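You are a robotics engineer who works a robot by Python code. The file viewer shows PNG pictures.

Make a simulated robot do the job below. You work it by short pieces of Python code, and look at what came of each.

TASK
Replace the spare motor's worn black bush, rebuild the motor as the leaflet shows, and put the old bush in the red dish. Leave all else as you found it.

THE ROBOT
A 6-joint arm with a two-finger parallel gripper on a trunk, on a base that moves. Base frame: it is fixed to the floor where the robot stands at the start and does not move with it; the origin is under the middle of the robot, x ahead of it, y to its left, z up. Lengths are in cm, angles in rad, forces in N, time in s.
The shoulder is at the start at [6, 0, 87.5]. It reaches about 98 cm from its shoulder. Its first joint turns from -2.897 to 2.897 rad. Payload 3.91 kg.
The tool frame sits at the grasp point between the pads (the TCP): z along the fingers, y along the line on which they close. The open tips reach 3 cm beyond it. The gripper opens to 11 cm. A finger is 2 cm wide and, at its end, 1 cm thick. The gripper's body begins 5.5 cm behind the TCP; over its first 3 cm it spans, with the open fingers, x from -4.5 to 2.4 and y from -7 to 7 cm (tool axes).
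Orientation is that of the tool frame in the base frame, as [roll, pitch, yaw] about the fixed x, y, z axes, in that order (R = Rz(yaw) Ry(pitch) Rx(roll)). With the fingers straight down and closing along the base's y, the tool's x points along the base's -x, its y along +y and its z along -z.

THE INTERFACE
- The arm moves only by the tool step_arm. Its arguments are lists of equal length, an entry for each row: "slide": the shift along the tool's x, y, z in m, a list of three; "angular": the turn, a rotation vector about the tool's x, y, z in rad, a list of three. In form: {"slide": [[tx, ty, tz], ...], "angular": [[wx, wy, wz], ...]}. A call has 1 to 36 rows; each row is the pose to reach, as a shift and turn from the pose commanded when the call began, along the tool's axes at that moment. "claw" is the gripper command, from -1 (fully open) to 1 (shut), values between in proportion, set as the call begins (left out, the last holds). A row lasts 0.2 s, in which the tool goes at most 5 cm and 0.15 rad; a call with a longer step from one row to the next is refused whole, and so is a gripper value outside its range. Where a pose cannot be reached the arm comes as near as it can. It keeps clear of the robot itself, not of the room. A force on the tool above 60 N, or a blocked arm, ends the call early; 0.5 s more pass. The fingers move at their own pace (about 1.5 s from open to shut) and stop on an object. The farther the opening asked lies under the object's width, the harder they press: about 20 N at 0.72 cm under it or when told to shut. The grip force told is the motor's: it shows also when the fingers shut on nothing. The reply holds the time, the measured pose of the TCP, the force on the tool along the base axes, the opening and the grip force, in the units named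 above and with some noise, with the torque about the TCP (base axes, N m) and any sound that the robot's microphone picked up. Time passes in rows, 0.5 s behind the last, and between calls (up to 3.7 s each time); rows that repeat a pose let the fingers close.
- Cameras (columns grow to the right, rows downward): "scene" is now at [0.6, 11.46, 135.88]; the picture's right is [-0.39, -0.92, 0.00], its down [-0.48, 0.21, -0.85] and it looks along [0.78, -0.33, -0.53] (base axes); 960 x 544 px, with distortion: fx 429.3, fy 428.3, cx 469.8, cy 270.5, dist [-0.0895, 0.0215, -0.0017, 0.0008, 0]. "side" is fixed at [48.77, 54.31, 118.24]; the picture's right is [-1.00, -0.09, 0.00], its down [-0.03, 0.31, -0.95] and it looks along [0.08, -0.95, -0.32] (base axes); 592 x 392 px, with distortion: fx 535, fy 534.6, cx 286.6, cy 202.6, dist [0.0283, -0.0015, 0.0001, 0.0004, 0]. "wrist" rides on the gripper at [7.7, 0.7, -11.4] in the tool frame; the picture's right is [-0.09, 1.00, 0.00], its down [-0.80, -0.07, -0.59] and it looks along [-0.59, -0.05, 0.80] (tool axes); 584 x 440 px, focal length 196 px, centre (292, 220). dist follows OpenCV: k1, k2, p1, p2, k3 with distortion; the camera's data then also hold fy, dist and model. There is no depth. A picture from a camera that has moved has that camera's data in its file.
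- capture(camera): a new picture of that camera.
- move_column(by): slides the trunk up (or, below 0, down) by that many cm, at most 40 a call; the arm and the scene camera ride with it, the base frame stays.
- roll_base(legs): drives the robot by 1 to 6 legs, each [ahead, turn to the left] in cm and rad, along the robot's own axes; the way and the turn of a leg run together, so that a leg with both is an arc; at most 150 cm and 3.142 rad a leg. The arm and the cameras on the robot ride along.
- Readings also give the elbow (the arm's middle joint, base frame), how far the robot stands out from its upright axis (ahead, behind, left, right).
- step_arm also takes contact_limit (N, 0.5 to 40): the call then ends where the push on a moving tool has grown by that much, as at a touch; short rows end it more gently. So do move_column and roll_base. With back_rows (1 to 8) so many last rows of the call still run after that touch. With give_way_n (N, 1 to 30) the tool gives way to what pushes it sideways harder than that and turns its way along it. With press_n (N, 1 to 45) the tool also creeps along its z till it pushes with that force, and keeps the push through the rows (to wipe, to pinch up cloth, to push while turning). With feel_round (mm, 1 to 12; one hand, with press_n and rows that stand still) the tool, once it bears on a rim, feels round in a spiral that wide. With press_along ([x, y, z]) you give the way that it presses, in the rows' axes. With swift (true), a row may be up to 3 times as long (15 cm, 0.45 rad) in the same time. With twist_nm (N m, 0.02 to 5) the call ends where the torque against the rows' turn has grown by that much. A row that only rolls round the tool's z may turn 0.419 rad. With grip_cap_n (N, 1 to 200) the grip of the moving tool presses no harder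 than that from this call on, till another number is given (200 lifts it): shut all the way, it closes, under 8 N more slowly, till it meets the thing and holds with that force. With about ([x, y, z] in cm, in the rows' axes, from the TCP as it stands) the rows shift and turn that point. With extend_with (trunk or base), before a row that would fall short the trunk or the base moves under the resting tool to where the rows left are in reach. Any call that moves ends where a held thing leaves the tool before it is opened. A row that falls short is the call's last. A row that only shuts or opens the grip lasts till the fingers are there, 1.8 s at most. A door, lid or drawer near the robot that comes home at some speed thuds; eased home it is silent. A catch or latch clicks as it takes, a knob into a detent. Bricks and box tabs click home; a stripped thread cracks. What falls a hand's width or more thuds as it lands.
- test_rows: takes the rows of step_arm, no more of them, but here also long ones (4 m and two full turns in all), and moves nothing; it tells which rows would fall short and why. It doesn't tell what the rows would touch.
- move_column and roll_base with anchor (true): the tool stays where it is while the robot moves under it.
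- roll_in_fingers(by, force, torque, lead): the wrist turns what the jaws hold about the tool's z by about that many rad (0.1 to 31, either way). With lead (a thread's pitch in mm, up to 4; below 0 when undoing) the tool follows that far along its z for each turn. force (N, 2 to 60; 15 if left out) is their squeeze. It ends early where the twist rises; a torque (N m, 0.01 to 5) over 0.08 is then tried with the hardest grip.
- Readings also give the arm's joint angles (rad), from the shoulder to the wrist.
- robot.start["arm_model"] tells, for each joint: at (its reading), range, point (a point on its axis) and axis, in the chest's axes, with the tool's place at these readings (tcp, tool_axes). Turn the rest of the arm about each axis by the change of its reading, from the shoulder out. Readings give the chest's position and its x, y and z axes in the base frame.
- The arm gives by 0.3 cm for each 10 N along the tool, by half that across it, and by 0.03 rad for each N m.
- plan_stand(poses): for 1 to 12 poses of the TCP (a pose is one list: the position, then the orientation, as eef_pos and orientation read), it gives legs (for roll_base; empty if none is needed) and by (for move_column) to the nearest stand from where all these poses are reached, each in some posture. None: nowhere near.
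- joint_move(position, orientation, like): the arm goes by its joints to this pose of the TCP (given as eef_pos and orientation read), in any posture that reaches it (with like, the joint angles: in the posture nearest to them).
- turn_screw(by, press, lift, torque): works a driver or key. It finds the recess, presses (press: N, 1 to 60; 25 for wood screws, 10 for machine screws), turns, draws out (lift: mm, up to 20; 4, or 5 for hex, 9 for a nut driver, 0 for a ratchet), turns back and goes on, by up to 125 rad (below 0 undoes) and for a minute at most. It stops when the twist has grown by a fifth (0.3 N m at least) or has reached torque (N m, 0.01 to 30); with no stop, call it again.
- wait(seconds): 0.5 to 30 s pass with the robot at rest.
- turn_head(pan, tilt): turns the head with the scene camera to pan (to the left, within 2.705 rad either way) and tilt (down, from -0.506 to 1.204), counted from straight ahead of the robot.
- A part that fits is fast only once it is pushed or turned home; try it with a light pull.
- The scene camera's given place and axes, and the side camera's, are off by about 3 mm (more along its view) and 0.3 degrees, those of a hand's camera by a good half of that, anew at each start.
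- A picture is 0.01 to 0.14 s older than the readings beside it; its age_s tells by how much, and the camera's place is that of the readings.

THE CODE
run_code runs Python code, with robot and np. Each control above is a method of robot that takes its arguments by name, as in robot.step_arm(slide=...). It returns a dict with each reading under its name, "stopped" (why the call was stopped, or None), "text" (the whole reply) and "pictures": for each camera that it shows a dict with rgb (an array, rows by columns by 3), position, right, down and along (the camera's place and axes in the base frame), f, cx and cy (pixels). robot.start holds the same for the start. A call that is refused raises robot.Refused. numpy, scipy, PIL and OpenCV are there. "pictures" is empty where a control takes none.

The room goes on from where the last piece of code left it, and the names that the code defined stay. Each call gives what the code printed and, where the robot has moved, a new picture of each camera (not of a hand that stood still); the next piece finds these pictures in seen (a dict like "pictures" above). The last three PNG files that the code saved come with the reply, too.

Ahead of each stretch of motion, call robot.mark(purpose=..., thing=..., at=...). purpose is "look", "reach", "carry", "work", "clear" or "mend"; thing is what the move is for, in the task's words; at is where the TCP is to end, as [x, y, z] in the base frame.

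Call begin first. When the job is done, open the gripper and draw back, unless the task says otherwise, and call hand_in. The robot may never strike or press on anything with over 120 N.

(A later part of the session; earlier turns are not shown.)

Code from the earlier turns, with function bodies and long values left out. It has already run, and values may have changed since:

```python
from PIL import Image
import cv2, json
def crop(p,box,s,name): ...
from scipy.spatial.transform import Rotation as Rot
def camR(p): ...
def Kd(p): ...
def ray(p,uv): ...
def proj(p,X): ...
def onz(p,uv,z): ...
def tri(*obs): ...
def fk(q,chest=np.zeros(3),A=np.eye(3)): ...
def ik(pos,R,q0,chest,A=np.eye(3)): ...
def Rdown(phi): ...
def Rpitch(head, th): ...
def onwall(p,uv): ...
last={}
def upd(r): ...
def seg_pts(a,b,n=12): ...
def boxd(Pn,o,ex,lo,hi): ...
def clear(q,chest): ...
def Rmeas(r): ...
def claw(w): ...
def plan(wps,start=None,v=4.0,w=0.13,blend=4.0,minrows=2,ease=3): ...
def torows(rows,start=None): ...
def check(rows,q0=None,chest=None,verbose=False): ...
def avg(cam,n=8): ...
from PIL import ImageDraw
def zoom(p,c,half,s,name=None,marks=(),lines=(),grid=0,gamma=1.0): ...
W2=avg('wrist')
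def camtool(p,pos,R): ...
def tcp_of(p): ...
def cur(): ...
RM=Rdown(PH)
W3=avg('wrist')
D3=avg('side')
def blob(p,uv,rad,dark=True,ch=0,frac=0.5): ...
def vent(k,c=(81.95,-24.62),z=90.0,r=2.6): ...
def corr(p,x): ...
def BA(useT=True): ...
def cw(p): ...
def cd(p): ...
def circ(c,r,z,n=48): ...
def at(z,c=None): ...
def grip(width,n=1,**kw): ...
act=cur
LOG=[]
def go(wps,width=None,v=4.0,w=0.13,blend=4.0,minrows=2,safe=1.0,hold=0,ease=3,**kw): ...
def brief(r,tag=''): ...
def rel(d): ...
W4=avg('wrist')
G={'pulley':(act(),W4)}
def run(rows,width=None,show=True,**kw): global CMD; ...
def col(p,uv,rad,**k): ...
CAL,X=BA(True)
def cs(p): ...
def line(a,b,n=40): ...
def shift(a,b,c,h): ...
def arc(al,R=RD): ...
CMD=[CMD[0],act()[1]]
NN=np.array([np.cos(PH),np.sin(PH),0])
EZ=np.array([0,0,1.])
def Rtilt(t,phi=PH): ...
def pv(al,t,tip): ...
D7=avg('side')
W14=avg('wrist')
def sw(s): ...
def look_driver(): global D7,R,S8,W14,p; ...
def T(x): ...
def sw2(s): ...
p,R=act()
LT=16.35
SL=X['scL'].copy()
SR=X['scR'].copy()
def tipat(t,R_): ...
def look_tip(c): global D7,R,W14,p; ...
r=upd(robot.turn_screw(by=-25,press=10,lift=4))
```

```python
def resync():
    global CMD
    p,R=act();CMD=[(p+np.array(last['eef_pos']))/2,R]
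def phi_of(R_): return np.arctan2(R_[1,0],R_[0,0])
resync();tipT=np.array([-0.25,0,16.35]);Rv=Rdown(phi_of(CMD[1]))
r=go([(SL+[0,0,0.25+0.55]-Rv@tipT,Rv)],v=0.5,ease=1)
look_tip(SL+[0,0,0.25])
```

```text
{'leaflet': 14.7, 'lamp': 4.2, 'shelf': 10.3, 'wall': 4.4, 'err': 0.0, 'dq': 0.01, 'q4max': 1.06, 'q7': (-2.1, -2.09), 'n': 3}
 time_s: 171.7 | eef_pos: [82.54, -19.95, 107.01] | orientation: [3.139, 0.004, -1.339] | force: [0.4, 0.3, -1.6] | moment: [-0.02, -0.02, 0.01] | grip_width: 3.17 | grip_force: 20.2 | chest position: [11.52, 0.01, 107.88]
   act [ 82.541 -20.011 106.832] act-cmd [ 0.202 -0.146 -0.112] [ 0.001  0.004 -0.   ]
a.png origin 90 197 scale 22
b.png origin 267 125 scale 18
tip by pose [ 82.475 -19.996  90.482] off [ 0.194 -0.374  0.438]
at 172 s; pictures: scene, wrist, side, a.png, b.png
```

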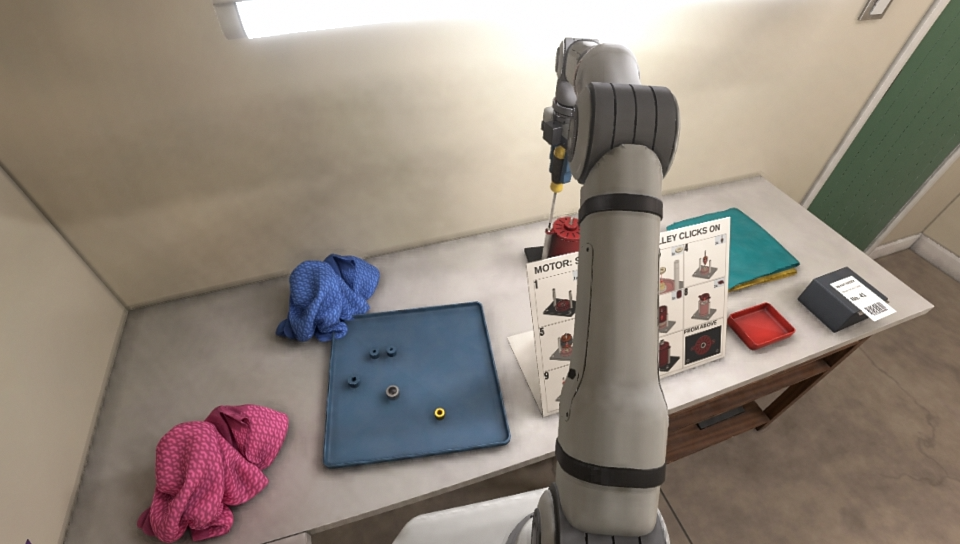

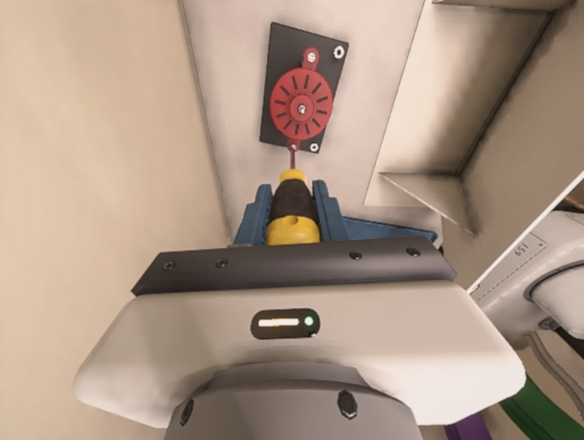

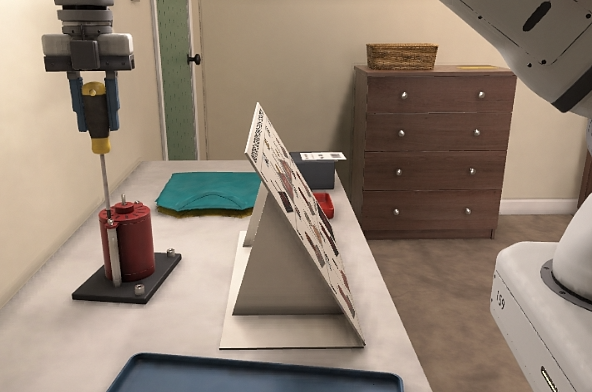

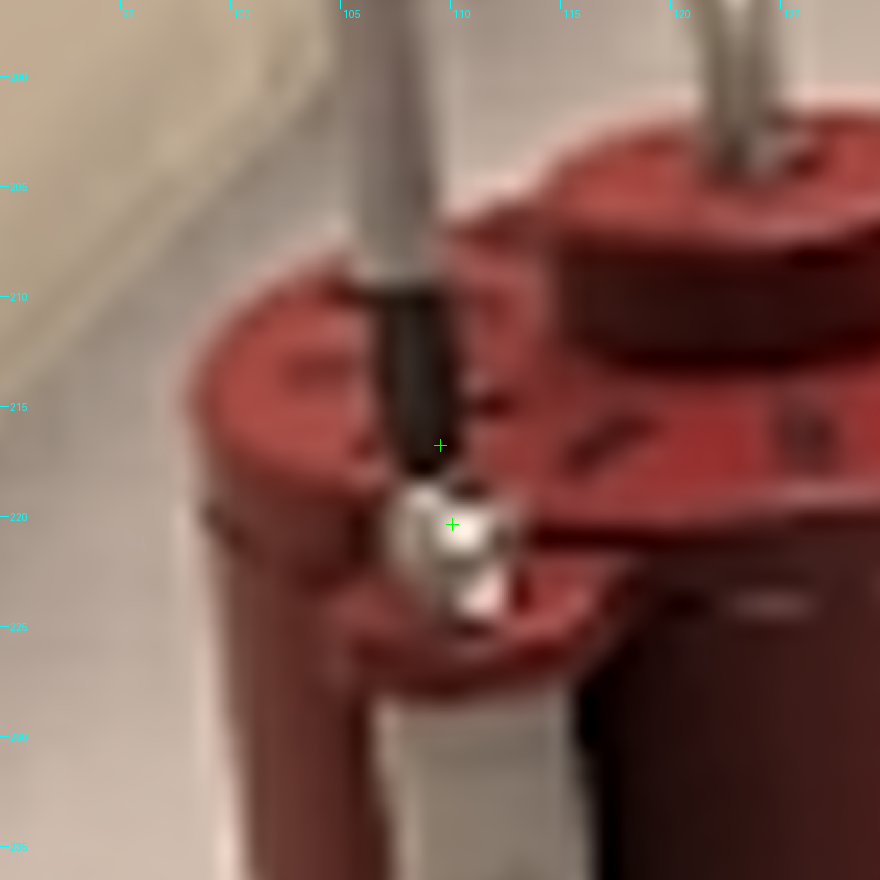

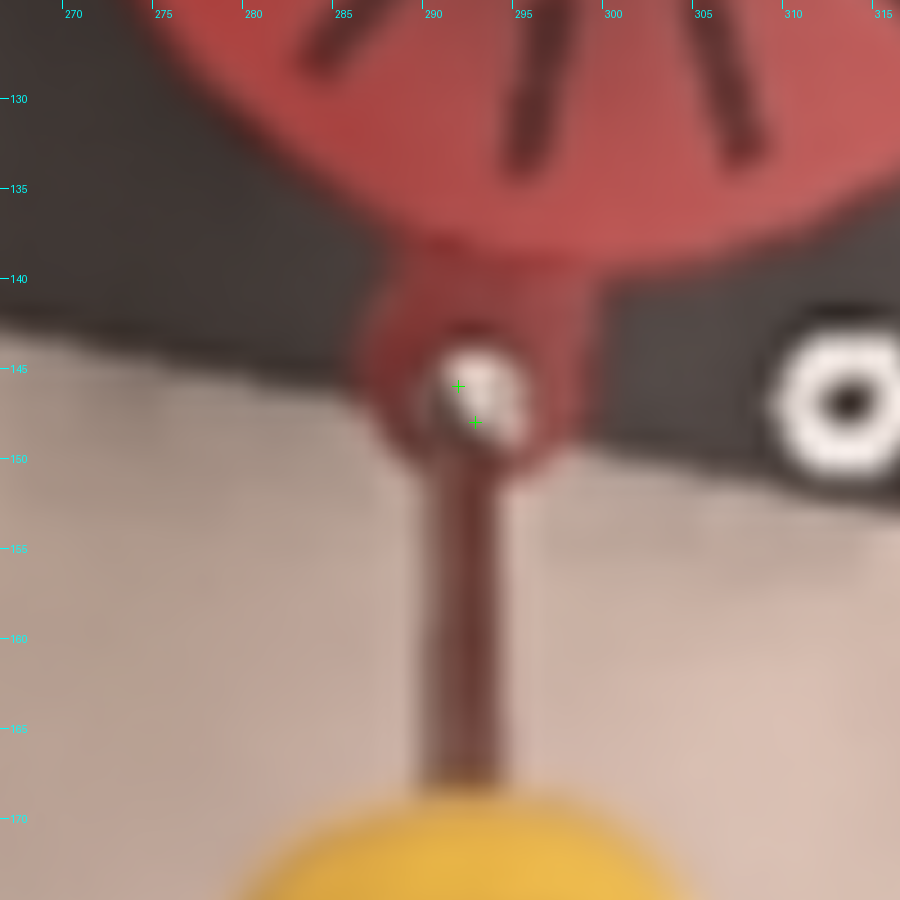

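```python
DH=[D3,D7]
r=upd(robot.turn_screw(by=-25,press=10,lift=4));brief(r)
look_tip(SL+[0,0,0.4]);DH.append(D7)
```

```text
time_s: 213.7 | eef_pos: [82.69, -20.15, 105.98] | orientation: [3.136, 0.008, 2.847] | force: [0.1, -0.8, -1.9] | moment: [0.01, -0.01, 0.0] | grip_width: 3.17 | grip_force: 19.8 | chest position: [11.5, 0.03, 107.88] | turned: 0.0 | stopped: the bit has slid off the head
a.png origin 90 196 scale 22
b.png origin 267 125 scale 18
tip by pose [ 83.052 -19.982  89.602] off [ 0.771 -0.361 -0.592]
at 214 s; pictures: scene, wrist, side, a.png, b.png
```

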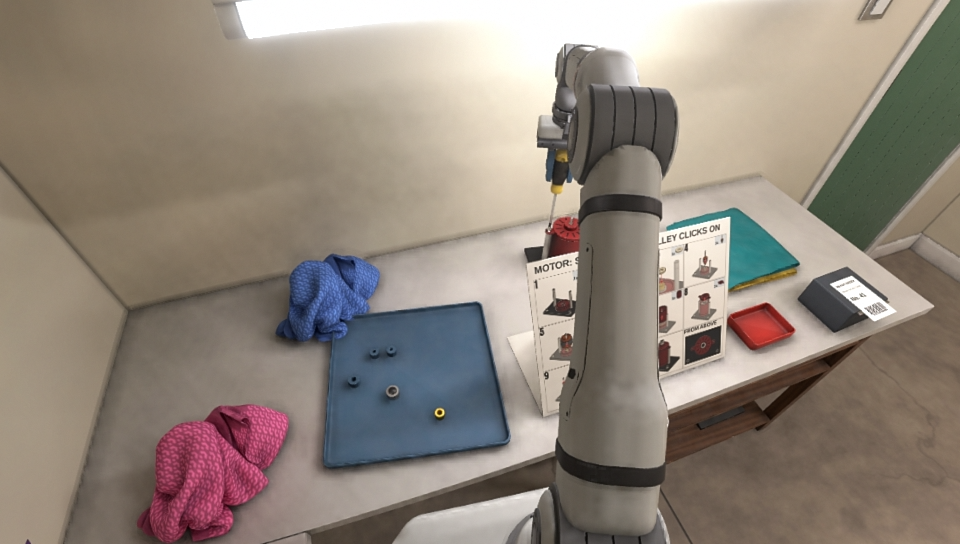

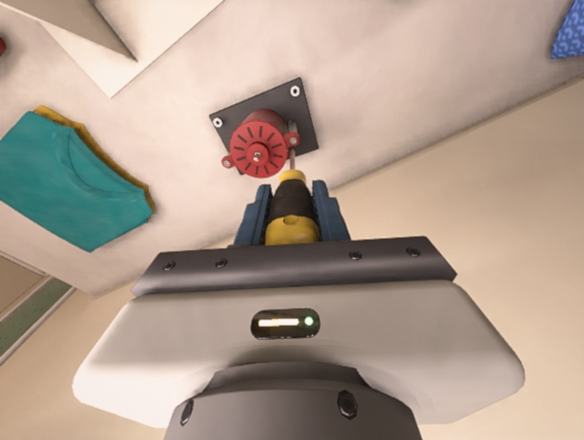

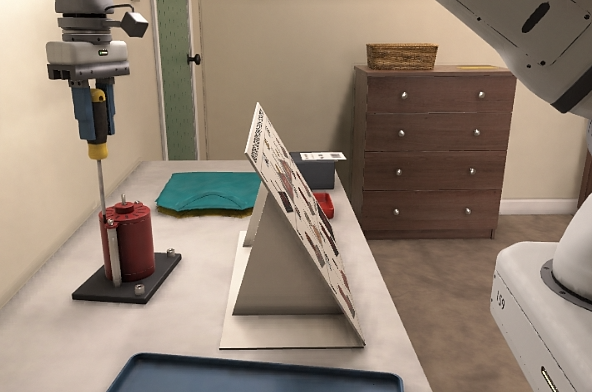

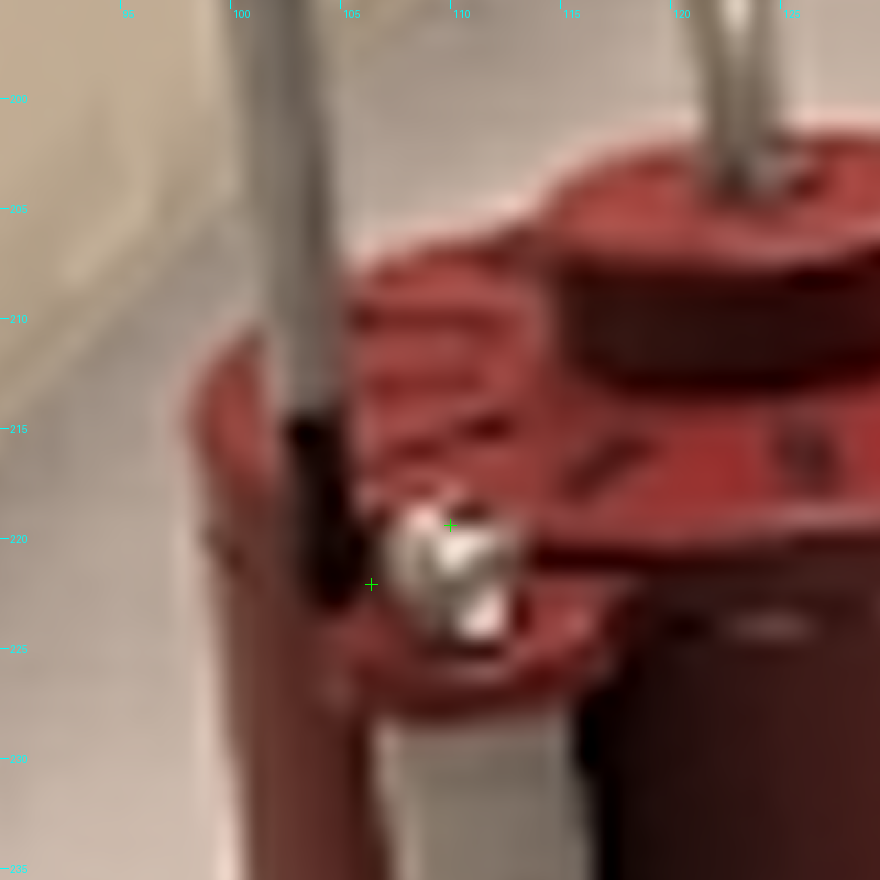

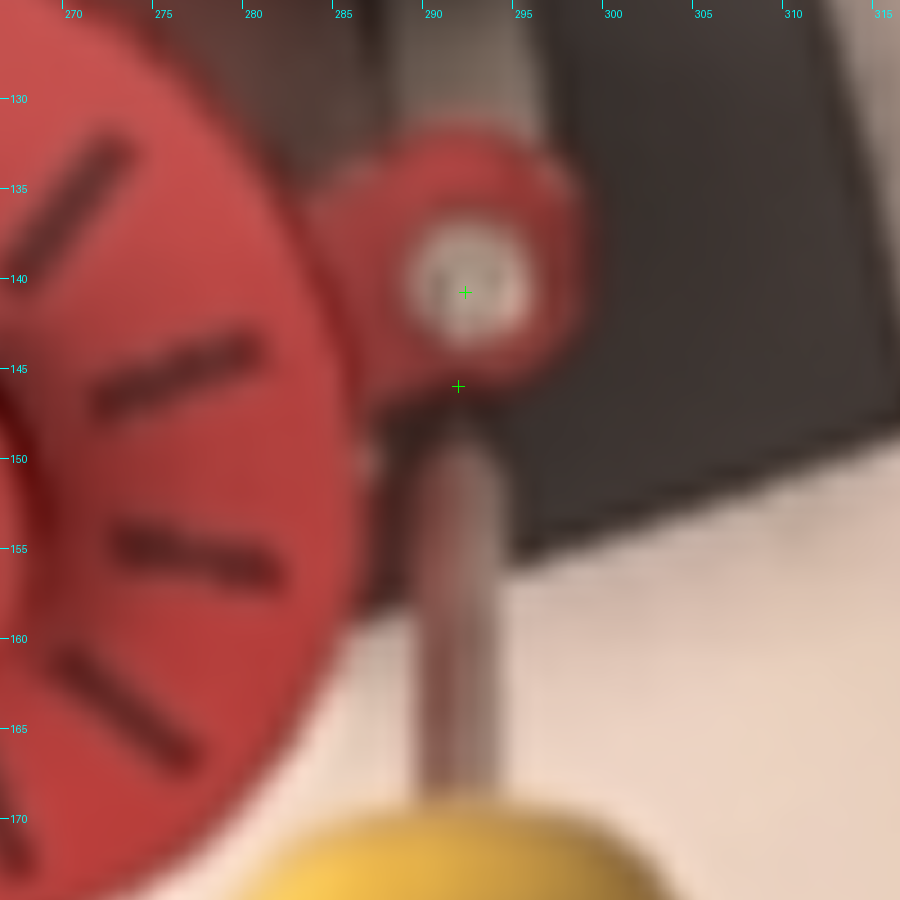

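```python
def rect(p,z,c,half,res=0.02):
    n=int(2*half/res);g=(np.arange(n)+0.5)*res-half
    # picture: up = +x, left = +y
    Xg,Yg=np.meshgrid(c[0]-g,c[1]-g,indexing='ij')
    uv=proj(p,np.stack([Xg.ravel(),Yg.ravel(),np.full(Xg.size,z)],1)).reshape(n,n,2).astype(np.float32)
    return cv2.remap(p['rgbf'].astype(np.float32),uv[...,0],uv[...,1],cv2.INTER_CUBIC),Xg,Yg
def ortho(p,z,c,half,name,circles=(),gamma=1.0,px=900):
    res=2*half/px;im,Xg,Yg=rect(p,z,c,half,res)
    im=Image.fromarray((255*(np.clip(im,0,255)/255)**gamma).astype(np.uint8));d=ImageDraw.Draw(im)
    f=lambda x,y:((c[1]+half-y)/res,(c[0]+half-x)/res)
    for cc,rr in circles:
        for q in circ(cc,rr,0,max(24,int(rr/res/1.5))): u,v=f(q[0],q[1]);d.ellipse([u-1,v-1,u+1,v+1],fill=(0,255,0))
    stp=1 if half>2 else 0.5
    for y in np.arange(np.ceil((c[1]-half)/stp)*stp,c[1]+half,stp): u,_=f(0,y);d.line([(u,0),(u,8)],fill=(0,255,255));d.text((u+2,8),'%g'%y,fill=(0,255,255))
    for x in np.arange(np.ceil((c[0]-half)/stp)*stp,c[0]+half,stp): _,v=f(x,0);d.line([(0,v),(8,v)],fill=(0,255,255));d.text((10,v-5),'%g'%x,fill=(0,255,255))
    im.save(name)
AX=(X['scL'][:2]+X['scR'][:2]+X['pul'][:2])/3;PH2=np.arctan2(*(X['scL']-X['scR'])[1::-1]);print(AX,np.degrees(PH2))
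def cap_off(p,zc=89.9):
    im,Xg,Yg=rect(cw(p),zc,AX,4.5,0.03)
    I=np.log(np.maximum(im[...,0],5));I=I-cv2.GaussianBlur(I,(0,0),12)
    red=cv2.GaussianBlur(((im[...,0]>1.25*im[...,1])&(im[...,1]<1.3*im[...,2])).astype(np.float32),(0,0),6)>0.6
    def score(d):
        dx,dy=Xg-AX[0]-d[0],Yg-AX[1]-d[1];rr=np.hypot(dx,dy);a=(np.arctan2(dy,dx)-PH2-d[2]+np.pi/12)%(np.pi/6)-np.pi/12
        sg=lambda t:1/(1+np.exp(np.clip(-t/0.04,-30,30)))
        Tm=sg(0.14-np.abs(rr*np.sin(a)))*sg(0.68-np.abs(rr*np.cos(a)-2.6))
        return (Tm*I*red).sum()/Tm.sum()
    from scipy.optimize import minimize
    s=minimize(score,[0,0,0],method='Nelder-Mead',options=dict(initial_simplex=[[0,0,0],[.1,0,0],[0,.1,0],[0,0,.02]],xatol=2e-3,fatol=1e-5))
    return s.x,round(s.fun,3)
for nm,pp in (('W2',W2),('W3',W3),('W4',W4),('now',W14)): print(nm,cap_off(pp))
ortho(cw(W14),89.9,AX,7,'a.png',circles=[(AX,3.95),(SL,0.44),(SR,0.44)])
for i,Dp in enumerate(DH):
    im=Dp['rgbf'][214:228,108:113].mean(1);print(i,np.round(im[:,1]/im[:,0],2))
```

```text
[ 82.006 -24.606] 86.90379413114215
W2 (array([-0.022,  0.02 ,  0.003]), np.float64(-0.243))
W3 (array([ 0.001, -0.006,  0.003]), np.float64(-0.266))
W4 (array([-0.061, -0.014, -0.001]), np.float64(-0.18))
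now (array([-0.043,  0.045,  0.003]), np.float64(-0.238))
0 [0.49 0.39 0.42 0.5  0.51 0.49 0.21 0.86 0.87 0.8  0.69 0.55 0.59 0.44]
1 [0.58 0.46 0.55 0.48 0.57 0.77 0.88 0.89 0.81 0.79 0.73 0.5  0.52 0.38]
2 [0.47 0.39 0.4  0.47 0.53 0.7  0.87 0.87 0.82 0.8  0.75 0.41 0.56 0.38]
at 214 s; pictures: a.png
```

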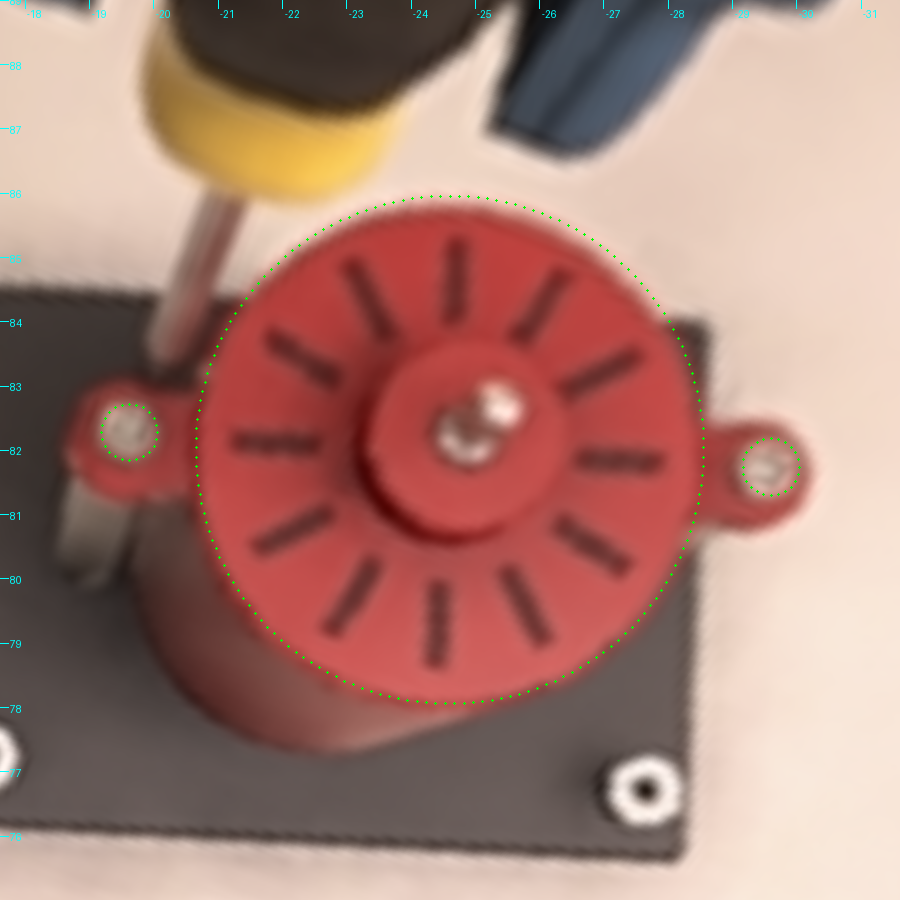

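```python
SL=np.r_[AX+5*NN[:2],89.8];SR=np.r_[AX-5*NN[:2],89.8]
robot.mark(purpose='mend',thing='screwdriver back onto the near screw',at=(SL+[0,0,17.3]).tolist())
resync();tipT=np.array([-0.3,0,16.35])
def over(s,h,phi): Rv=Rdown(phi);return (s+[0,0,h]-Rv@tipT,Rv)
ph0=phi_of(CMD[1])
r=go([rel([0,0,1.4]),over(SL,1.2,ph0-1.3),over(SL,1.0,0.1)],v=1.2,w=0.145,blend=0.5,ease=2)
def true_tip(tag=''):
    global W14,D7
    W14=avg('wrist');D7=avg('side');p,R=act();o,s=cap_off(W14);t=p+R@tipT-np.r_[o[:2],0]
    print(tag,'tip',t,'cap_off',o,s);return t
t=true_tip();print(t-SL);look_tip(SL+[0,0,0.3])
```

```text
{'leaflet': 15.0, 'lamp': 4.3, 'shelf': 10.4, 'wall': 4.3, 'err': 0.0, 'dq': 0.14, 'q4max': 1.05, 'q7': (-0.01, 2.75), 'n': 22}
 time_s: 218.4 | eef_pos: [82.45, -19.54, 107.21] | orientation: [3.141, 0.0, 0.1] | force: [-0.2, -0.1, -0.4] | moment: [-0.01, 0.0, 0.02] | grip_width: 3.17 | grip_force: 19.9 | chest position: [11.5, 0.02, 107.88]
   act [ 82.492 -19.424 107.267] act-cmd [-0.083  0.159  0.117] [-0.003  0.002 -0.   ]
 tip [ 82.246 -19.557  90.918] cap_off [-0.087  0.057 -0.   ] -0.239
[-0.03   0.056  1.118]
a.png origin 90 197 scale 22
b.png origin 267 125 scale 18
tip by pose [ 82.457 -19.471  90.917] off [0.181 0.142 0.817]
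at 218 s; pictures: scene, wrist, side, a.png, b.png
```

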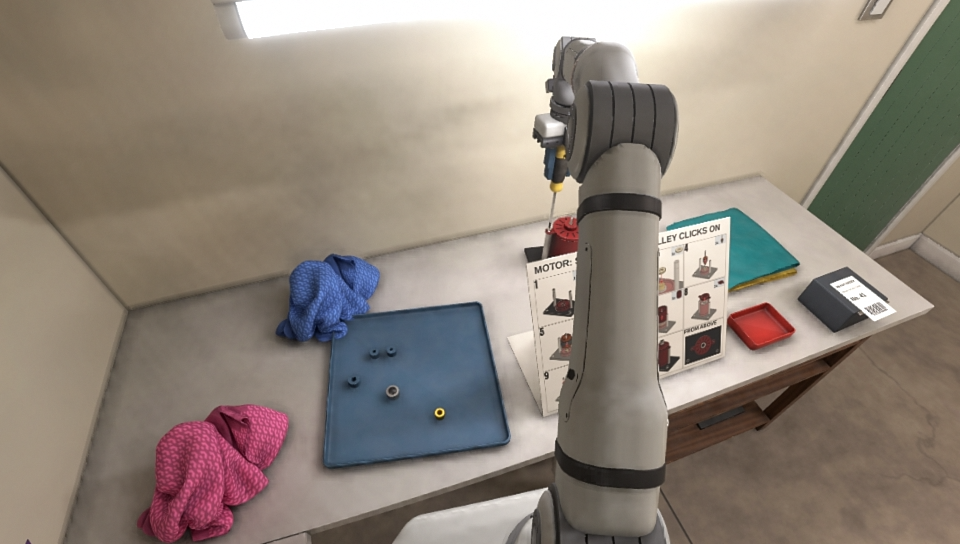

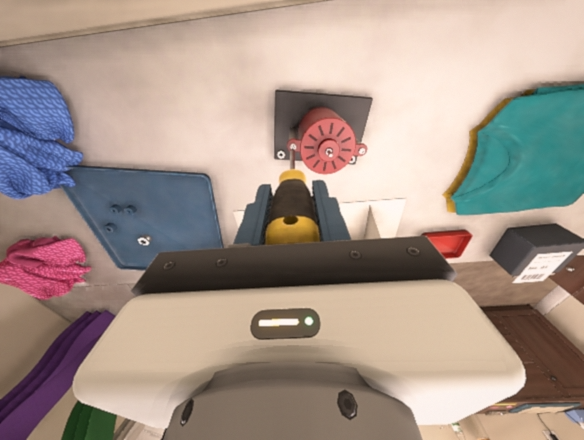

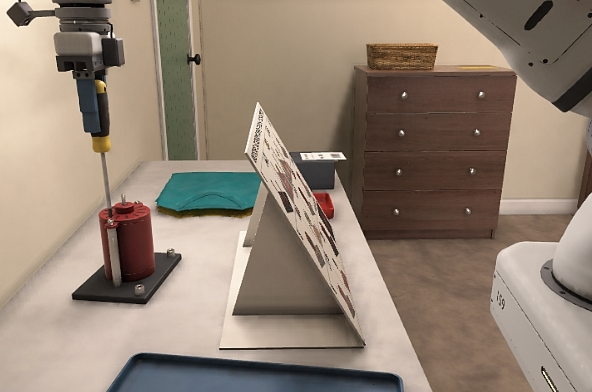

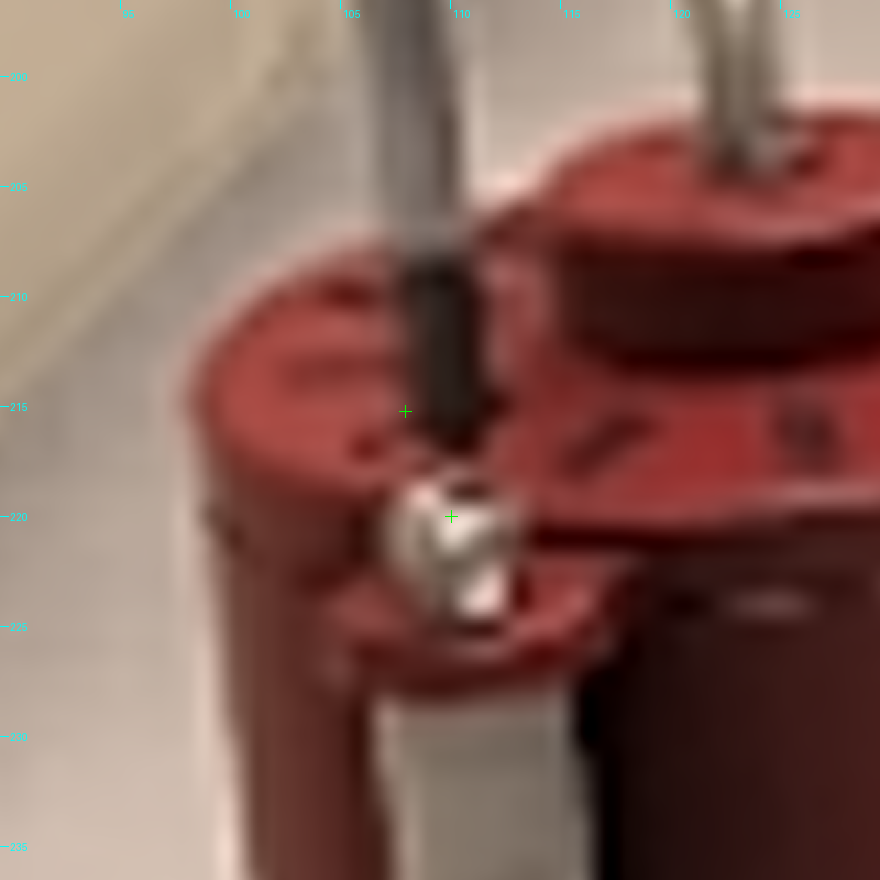

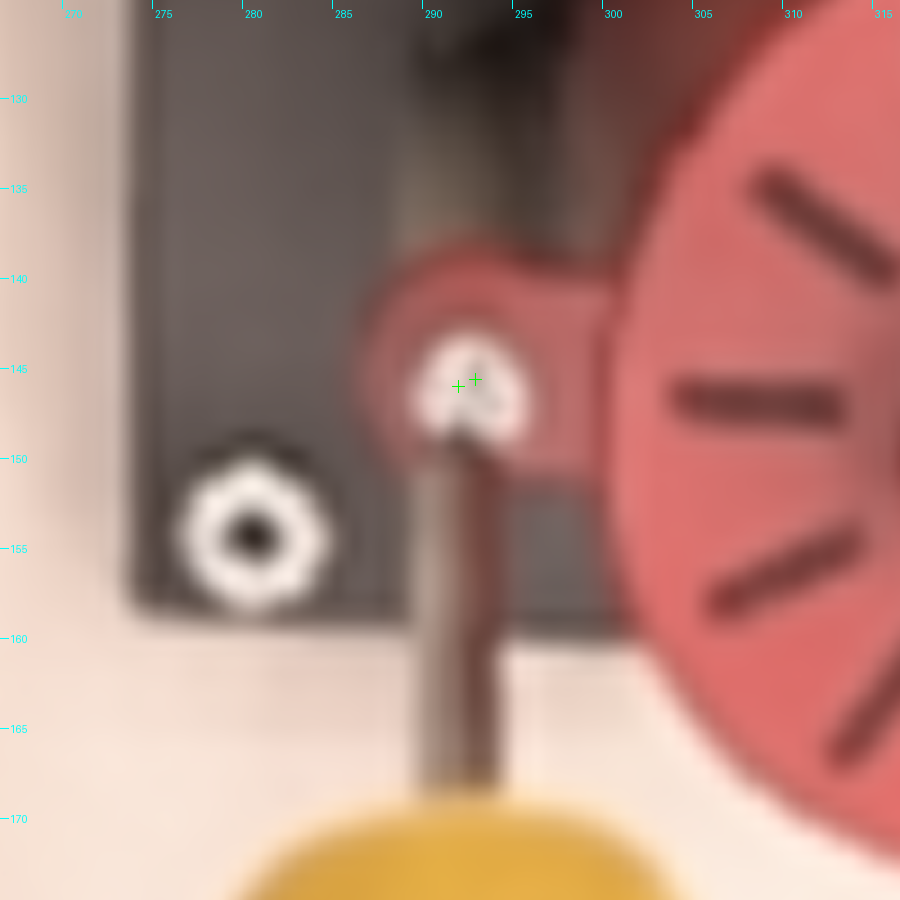

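```python
Wref=G['driver_aligned'][1]
a=zoom(Wref,(292,195),(35,55),9,grid=10);b=zoom(W14,(292,195),(35,55),9,grid=10)
im=Image.new('RGB',(a.width*2,a.height));im.paste(a,(0,0));im.paste(b,(a.width,0));im.save('a.png')
p,R=act()
pts=[p+R@np.array([sx,sy,3]) for sx in (-1,1) for sy in (-2.6,-1.6,1.6,2.6)]+[p+R@np.array([0,0,z]) for z in (7.05,15.0,16.35)]
zoom(D7,(100,160),(45,70),8,'b.png',grid=10,marks=proj(cd(D7),pts))
```

```text
b.png origin 55 90 scale 8
at 218 s; pictures: a.png, b.png
```

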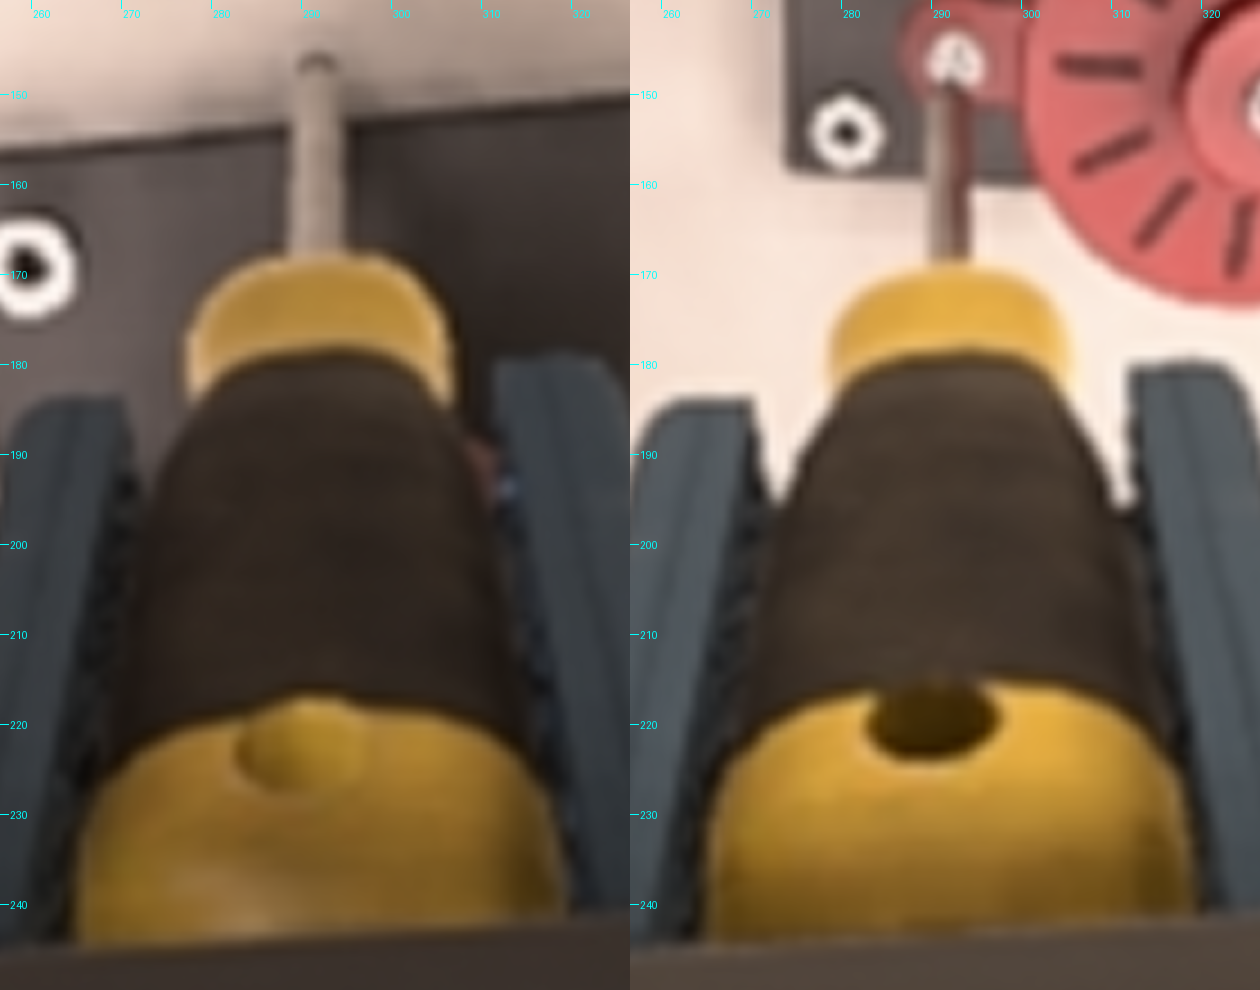

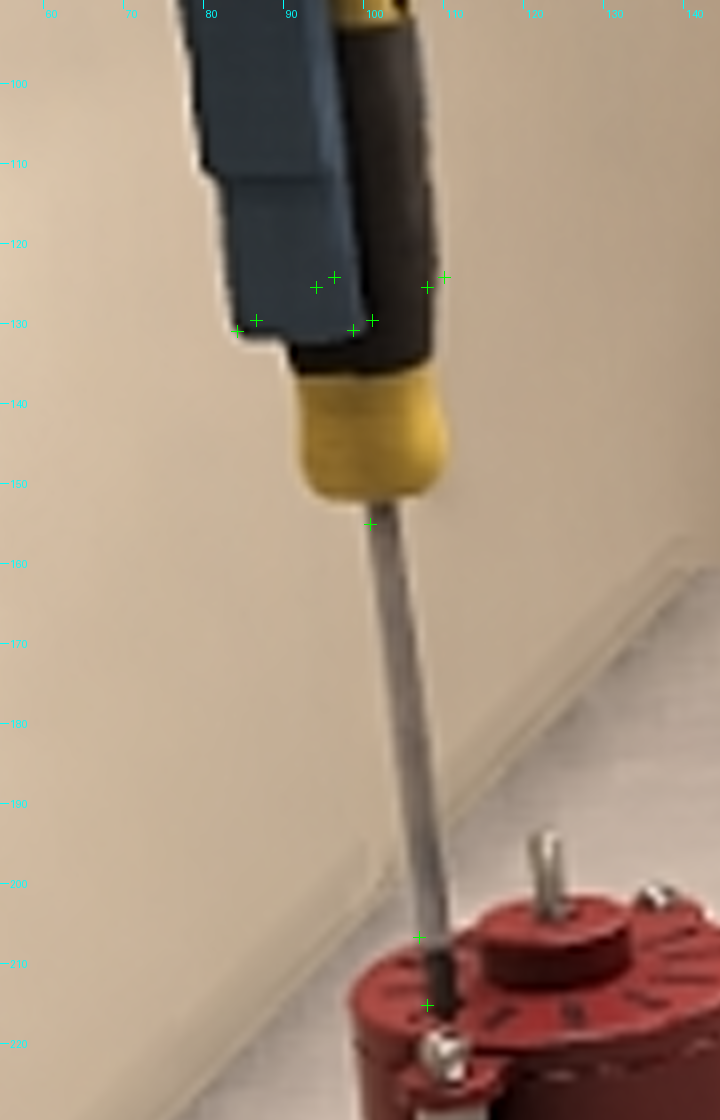

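```python
robot.mark(purpose='work',thing='undo the near screw',at=(SL+[0,0,16.5]).tolist())
tipT=np.array([-0.42,0,16.55])
r=go([rel([0.13,-0.08,-0.3]),rel([0.13,-0.08,-1.2])],v=0.13,ease=1,blend=0.1,contact_limit=4)
t=true_tip();print(t-SL);look_tip(SL+[0,0,0.3])
```

```text
{'leaflet': 20.4, 'lamp': 4.6, 'shelf': 10.7, 'wall': 4.4, 'err': 0.0, 'dq': 0.0, 'q4max': 1.04, 'q7': (2.75, 2.75), 'n': 11}
 time_s: 220.6 | eef_pos: [82.73, -19.62, 106.78] | orientation: [3.136, -0.001, 0.101] | force: [-0.1, -0.6, 1.1] | moment: [-0.13, -0.07, 0.0] | grip_width: 3.17 | grip_force: 20.2 | chest position: [11.47, 0.03, 107.88] | stopped in row 9: the force on the tool changed by as much as was asked; the commanded pose now lies on the row's line, as far along as the tool got
   act [ 82.678 -19.656 106.666] act-cmd [-0.027  0.006  0.716] [-0.004  0.001  0.002]
   cmd on line [ 82.705 -19.663 106.723]
 tip [ 82.212 -19.677  90.117] cap_off [ 0.036 -0.09   0.002] -0.241
[-0.064 -0.064  0.317]
a.png origin 90 197 scale 22
b.png origin 267 125 scale 18
tip by pose [ 82.666 -19.724  90.316] off [ 0.389 -0.111  0.216]
at 221 s; pictures: scene, wrist, side, a.png, b.png
```

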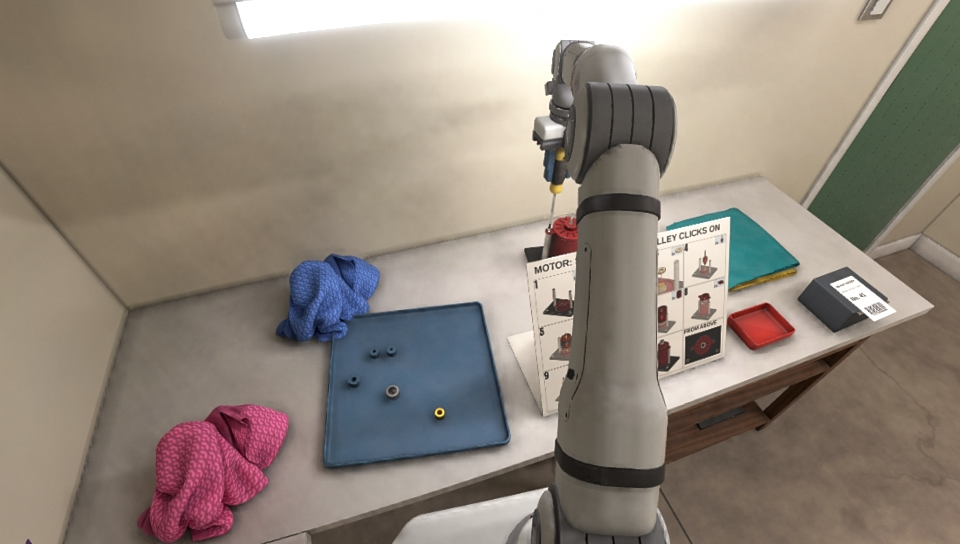

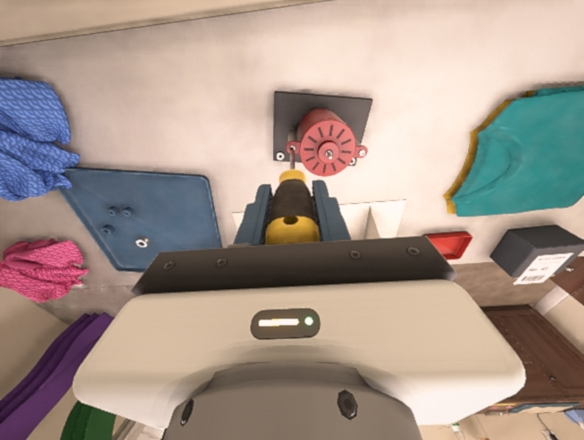

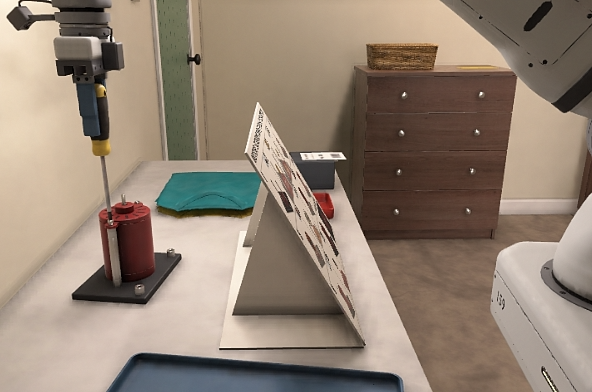

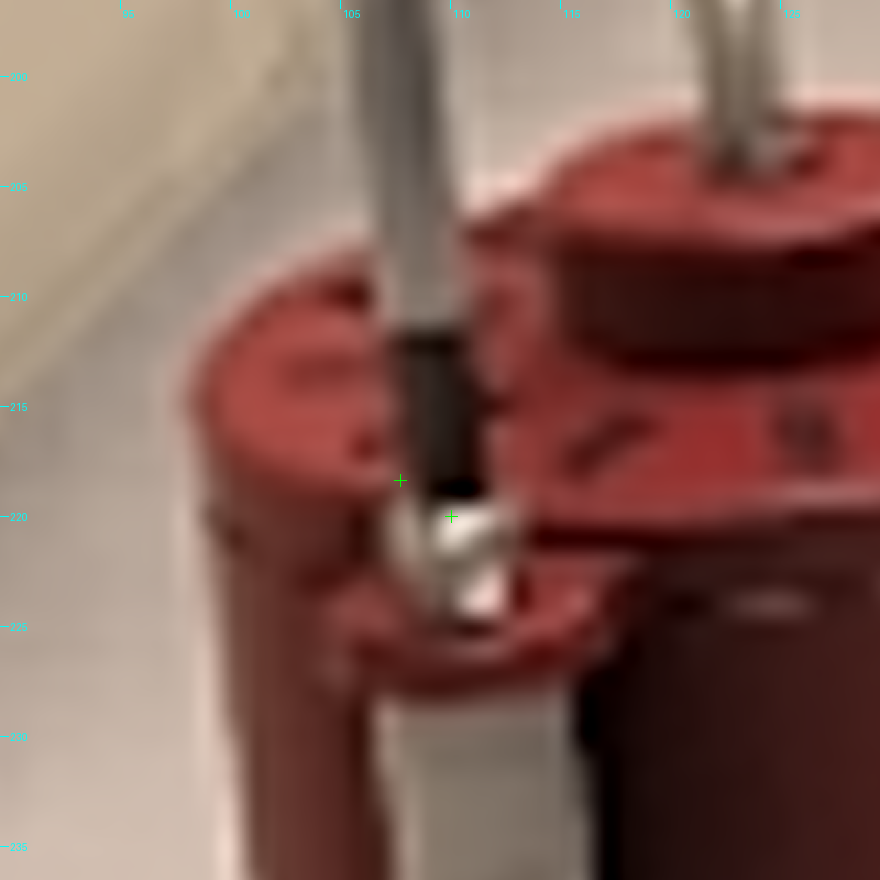

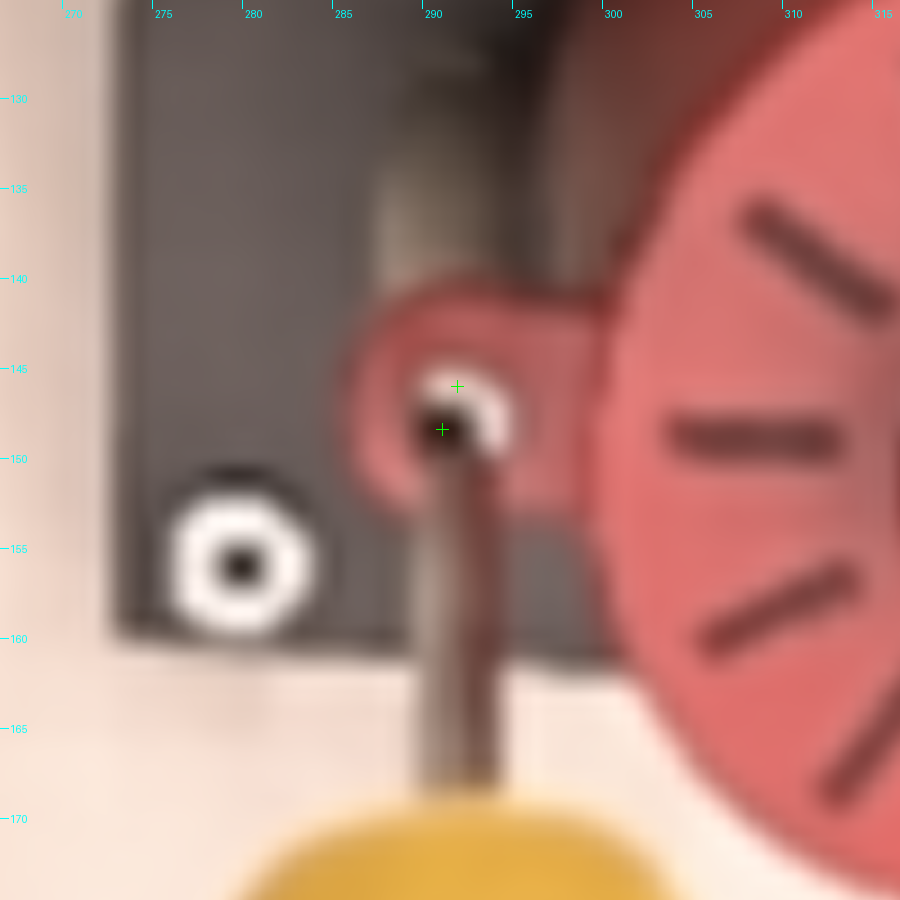

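```python
def run(rows,width=None,show=True,**kw):
    global CMD
    for i in range(0,len(rows),36):
        c0=CMD;chunk=rows[i:i+36];a=torows(chunk,CMD)
        if width is not None: a['claw']=claw(width)
        r=upd(robot.step_arm(**a,**kw));CMD=list(chunk[-1])
        if r['stopped']: break
    p,R=act();e=(p-CMD[0],Rot.from_matrix(R@CMD[1].T).as_rotvec())
    if show:
        brief(r);print('   act',p,'act-cmd',e[0],e[1])
    pm=(p+np.array(r['eef_pos']))/2
    if r['stopped'] and "row's line" in r['stopped'] and not any(k in kw for k in ('press_n','give_way_n')):
        allr=[c0]+list(chunk);best=None
        for (pa,Ra),(pb,Rb) in zip(allr[:-1],allr[1:]):
            for t in np.linspace(0,1,41):
                pp=pa+(pb-pa)*t;RR=Ra@Rot.from_rotvec(t*Rot.from_matrix(Ra.T@Rb).as_rotvec()).as_matrix()
                d=np.linalg.norm(pp-pm)+10*Rot.from_matrix(RR.T@R).magnitude()
                if best is None or d<best[0]: best=(d,pp,RR)
        CMD=[best[1],best[2]];print('   cmd on line',CMD[0])
    elif not r['stopped'] and 'press_n' in kw and 'feel_round' not in kw and 'give_way_n' not in kw:
        z=CMD[1][:,2];CMD=[CMD[0]+z*((pm-CMD[0])@z+0.03*max(0,-np.array(r['force'])@z)),CMD[1]];print('   cmd after press',CMD[0])
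    elif r['stopped'] or any(k in kw for k in ('press_n','give_way_n')):
        CMD=[pm,R];print('   (command reset to the measured pose)',r['stopped'])
    else: LOG.append(np.r_[e[0],e[1],np.array(r['eef_pos'])-p])
    return r
def spin_rows(dphi,step=0.147,dz=None,start=None,ease=True):
    p0,R0=CMD if start is None else start;t=p0+R0@tipT;n=int(np.ceil(abs(dphi)/step));rows=[]
    for k in range(1,n+1):
        Rk=Rot.from_rotvec([0,0,dphi*k/n]).as_matrix()@R0;rows.append((t-Rk@tipT+(dz(k/n) if dz else 0)*EZ,Rk))
    return rows
r=run(spin_rows(5.28),press_n=6)
t=true_tip();print(t-SL);look_tip(SL+[0,0,0.3]);DH.append(D7)
```

```text
time_s: 228.3 | eef_pos: [82.59, -19.96, 106.65] | orientation: [3.136, 0.0, -0.902] | force: [-0.3, -0.1, 4.2] | moment: [-0.09, 0.02, 0.0] | grip_width: 3.17 | grip_force: 19.4 | chest position: [11.4, -0.08, 107.88]
   act [ 82.538 -19.872 106.556] act-cmd [-0.009  0.162 -0.166] [-0.003  0.004  0.004]
   cmd after press [ 82.547 -20.035 106.477]
 tip [ 82.174 -19.592  90.007] cap_off [0.042 0.    0.003] -0.281
[-0.102  0.02   0.207]
a.png origin 90 197 scale 22
b.png origin 267 125 scale 18
tip by pose [ 82.479 -19.92   90.207] off [ 0.202 -0.307  0.107]
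at 228 s; pictures: scene, wrist, side, a.png, b.png
```

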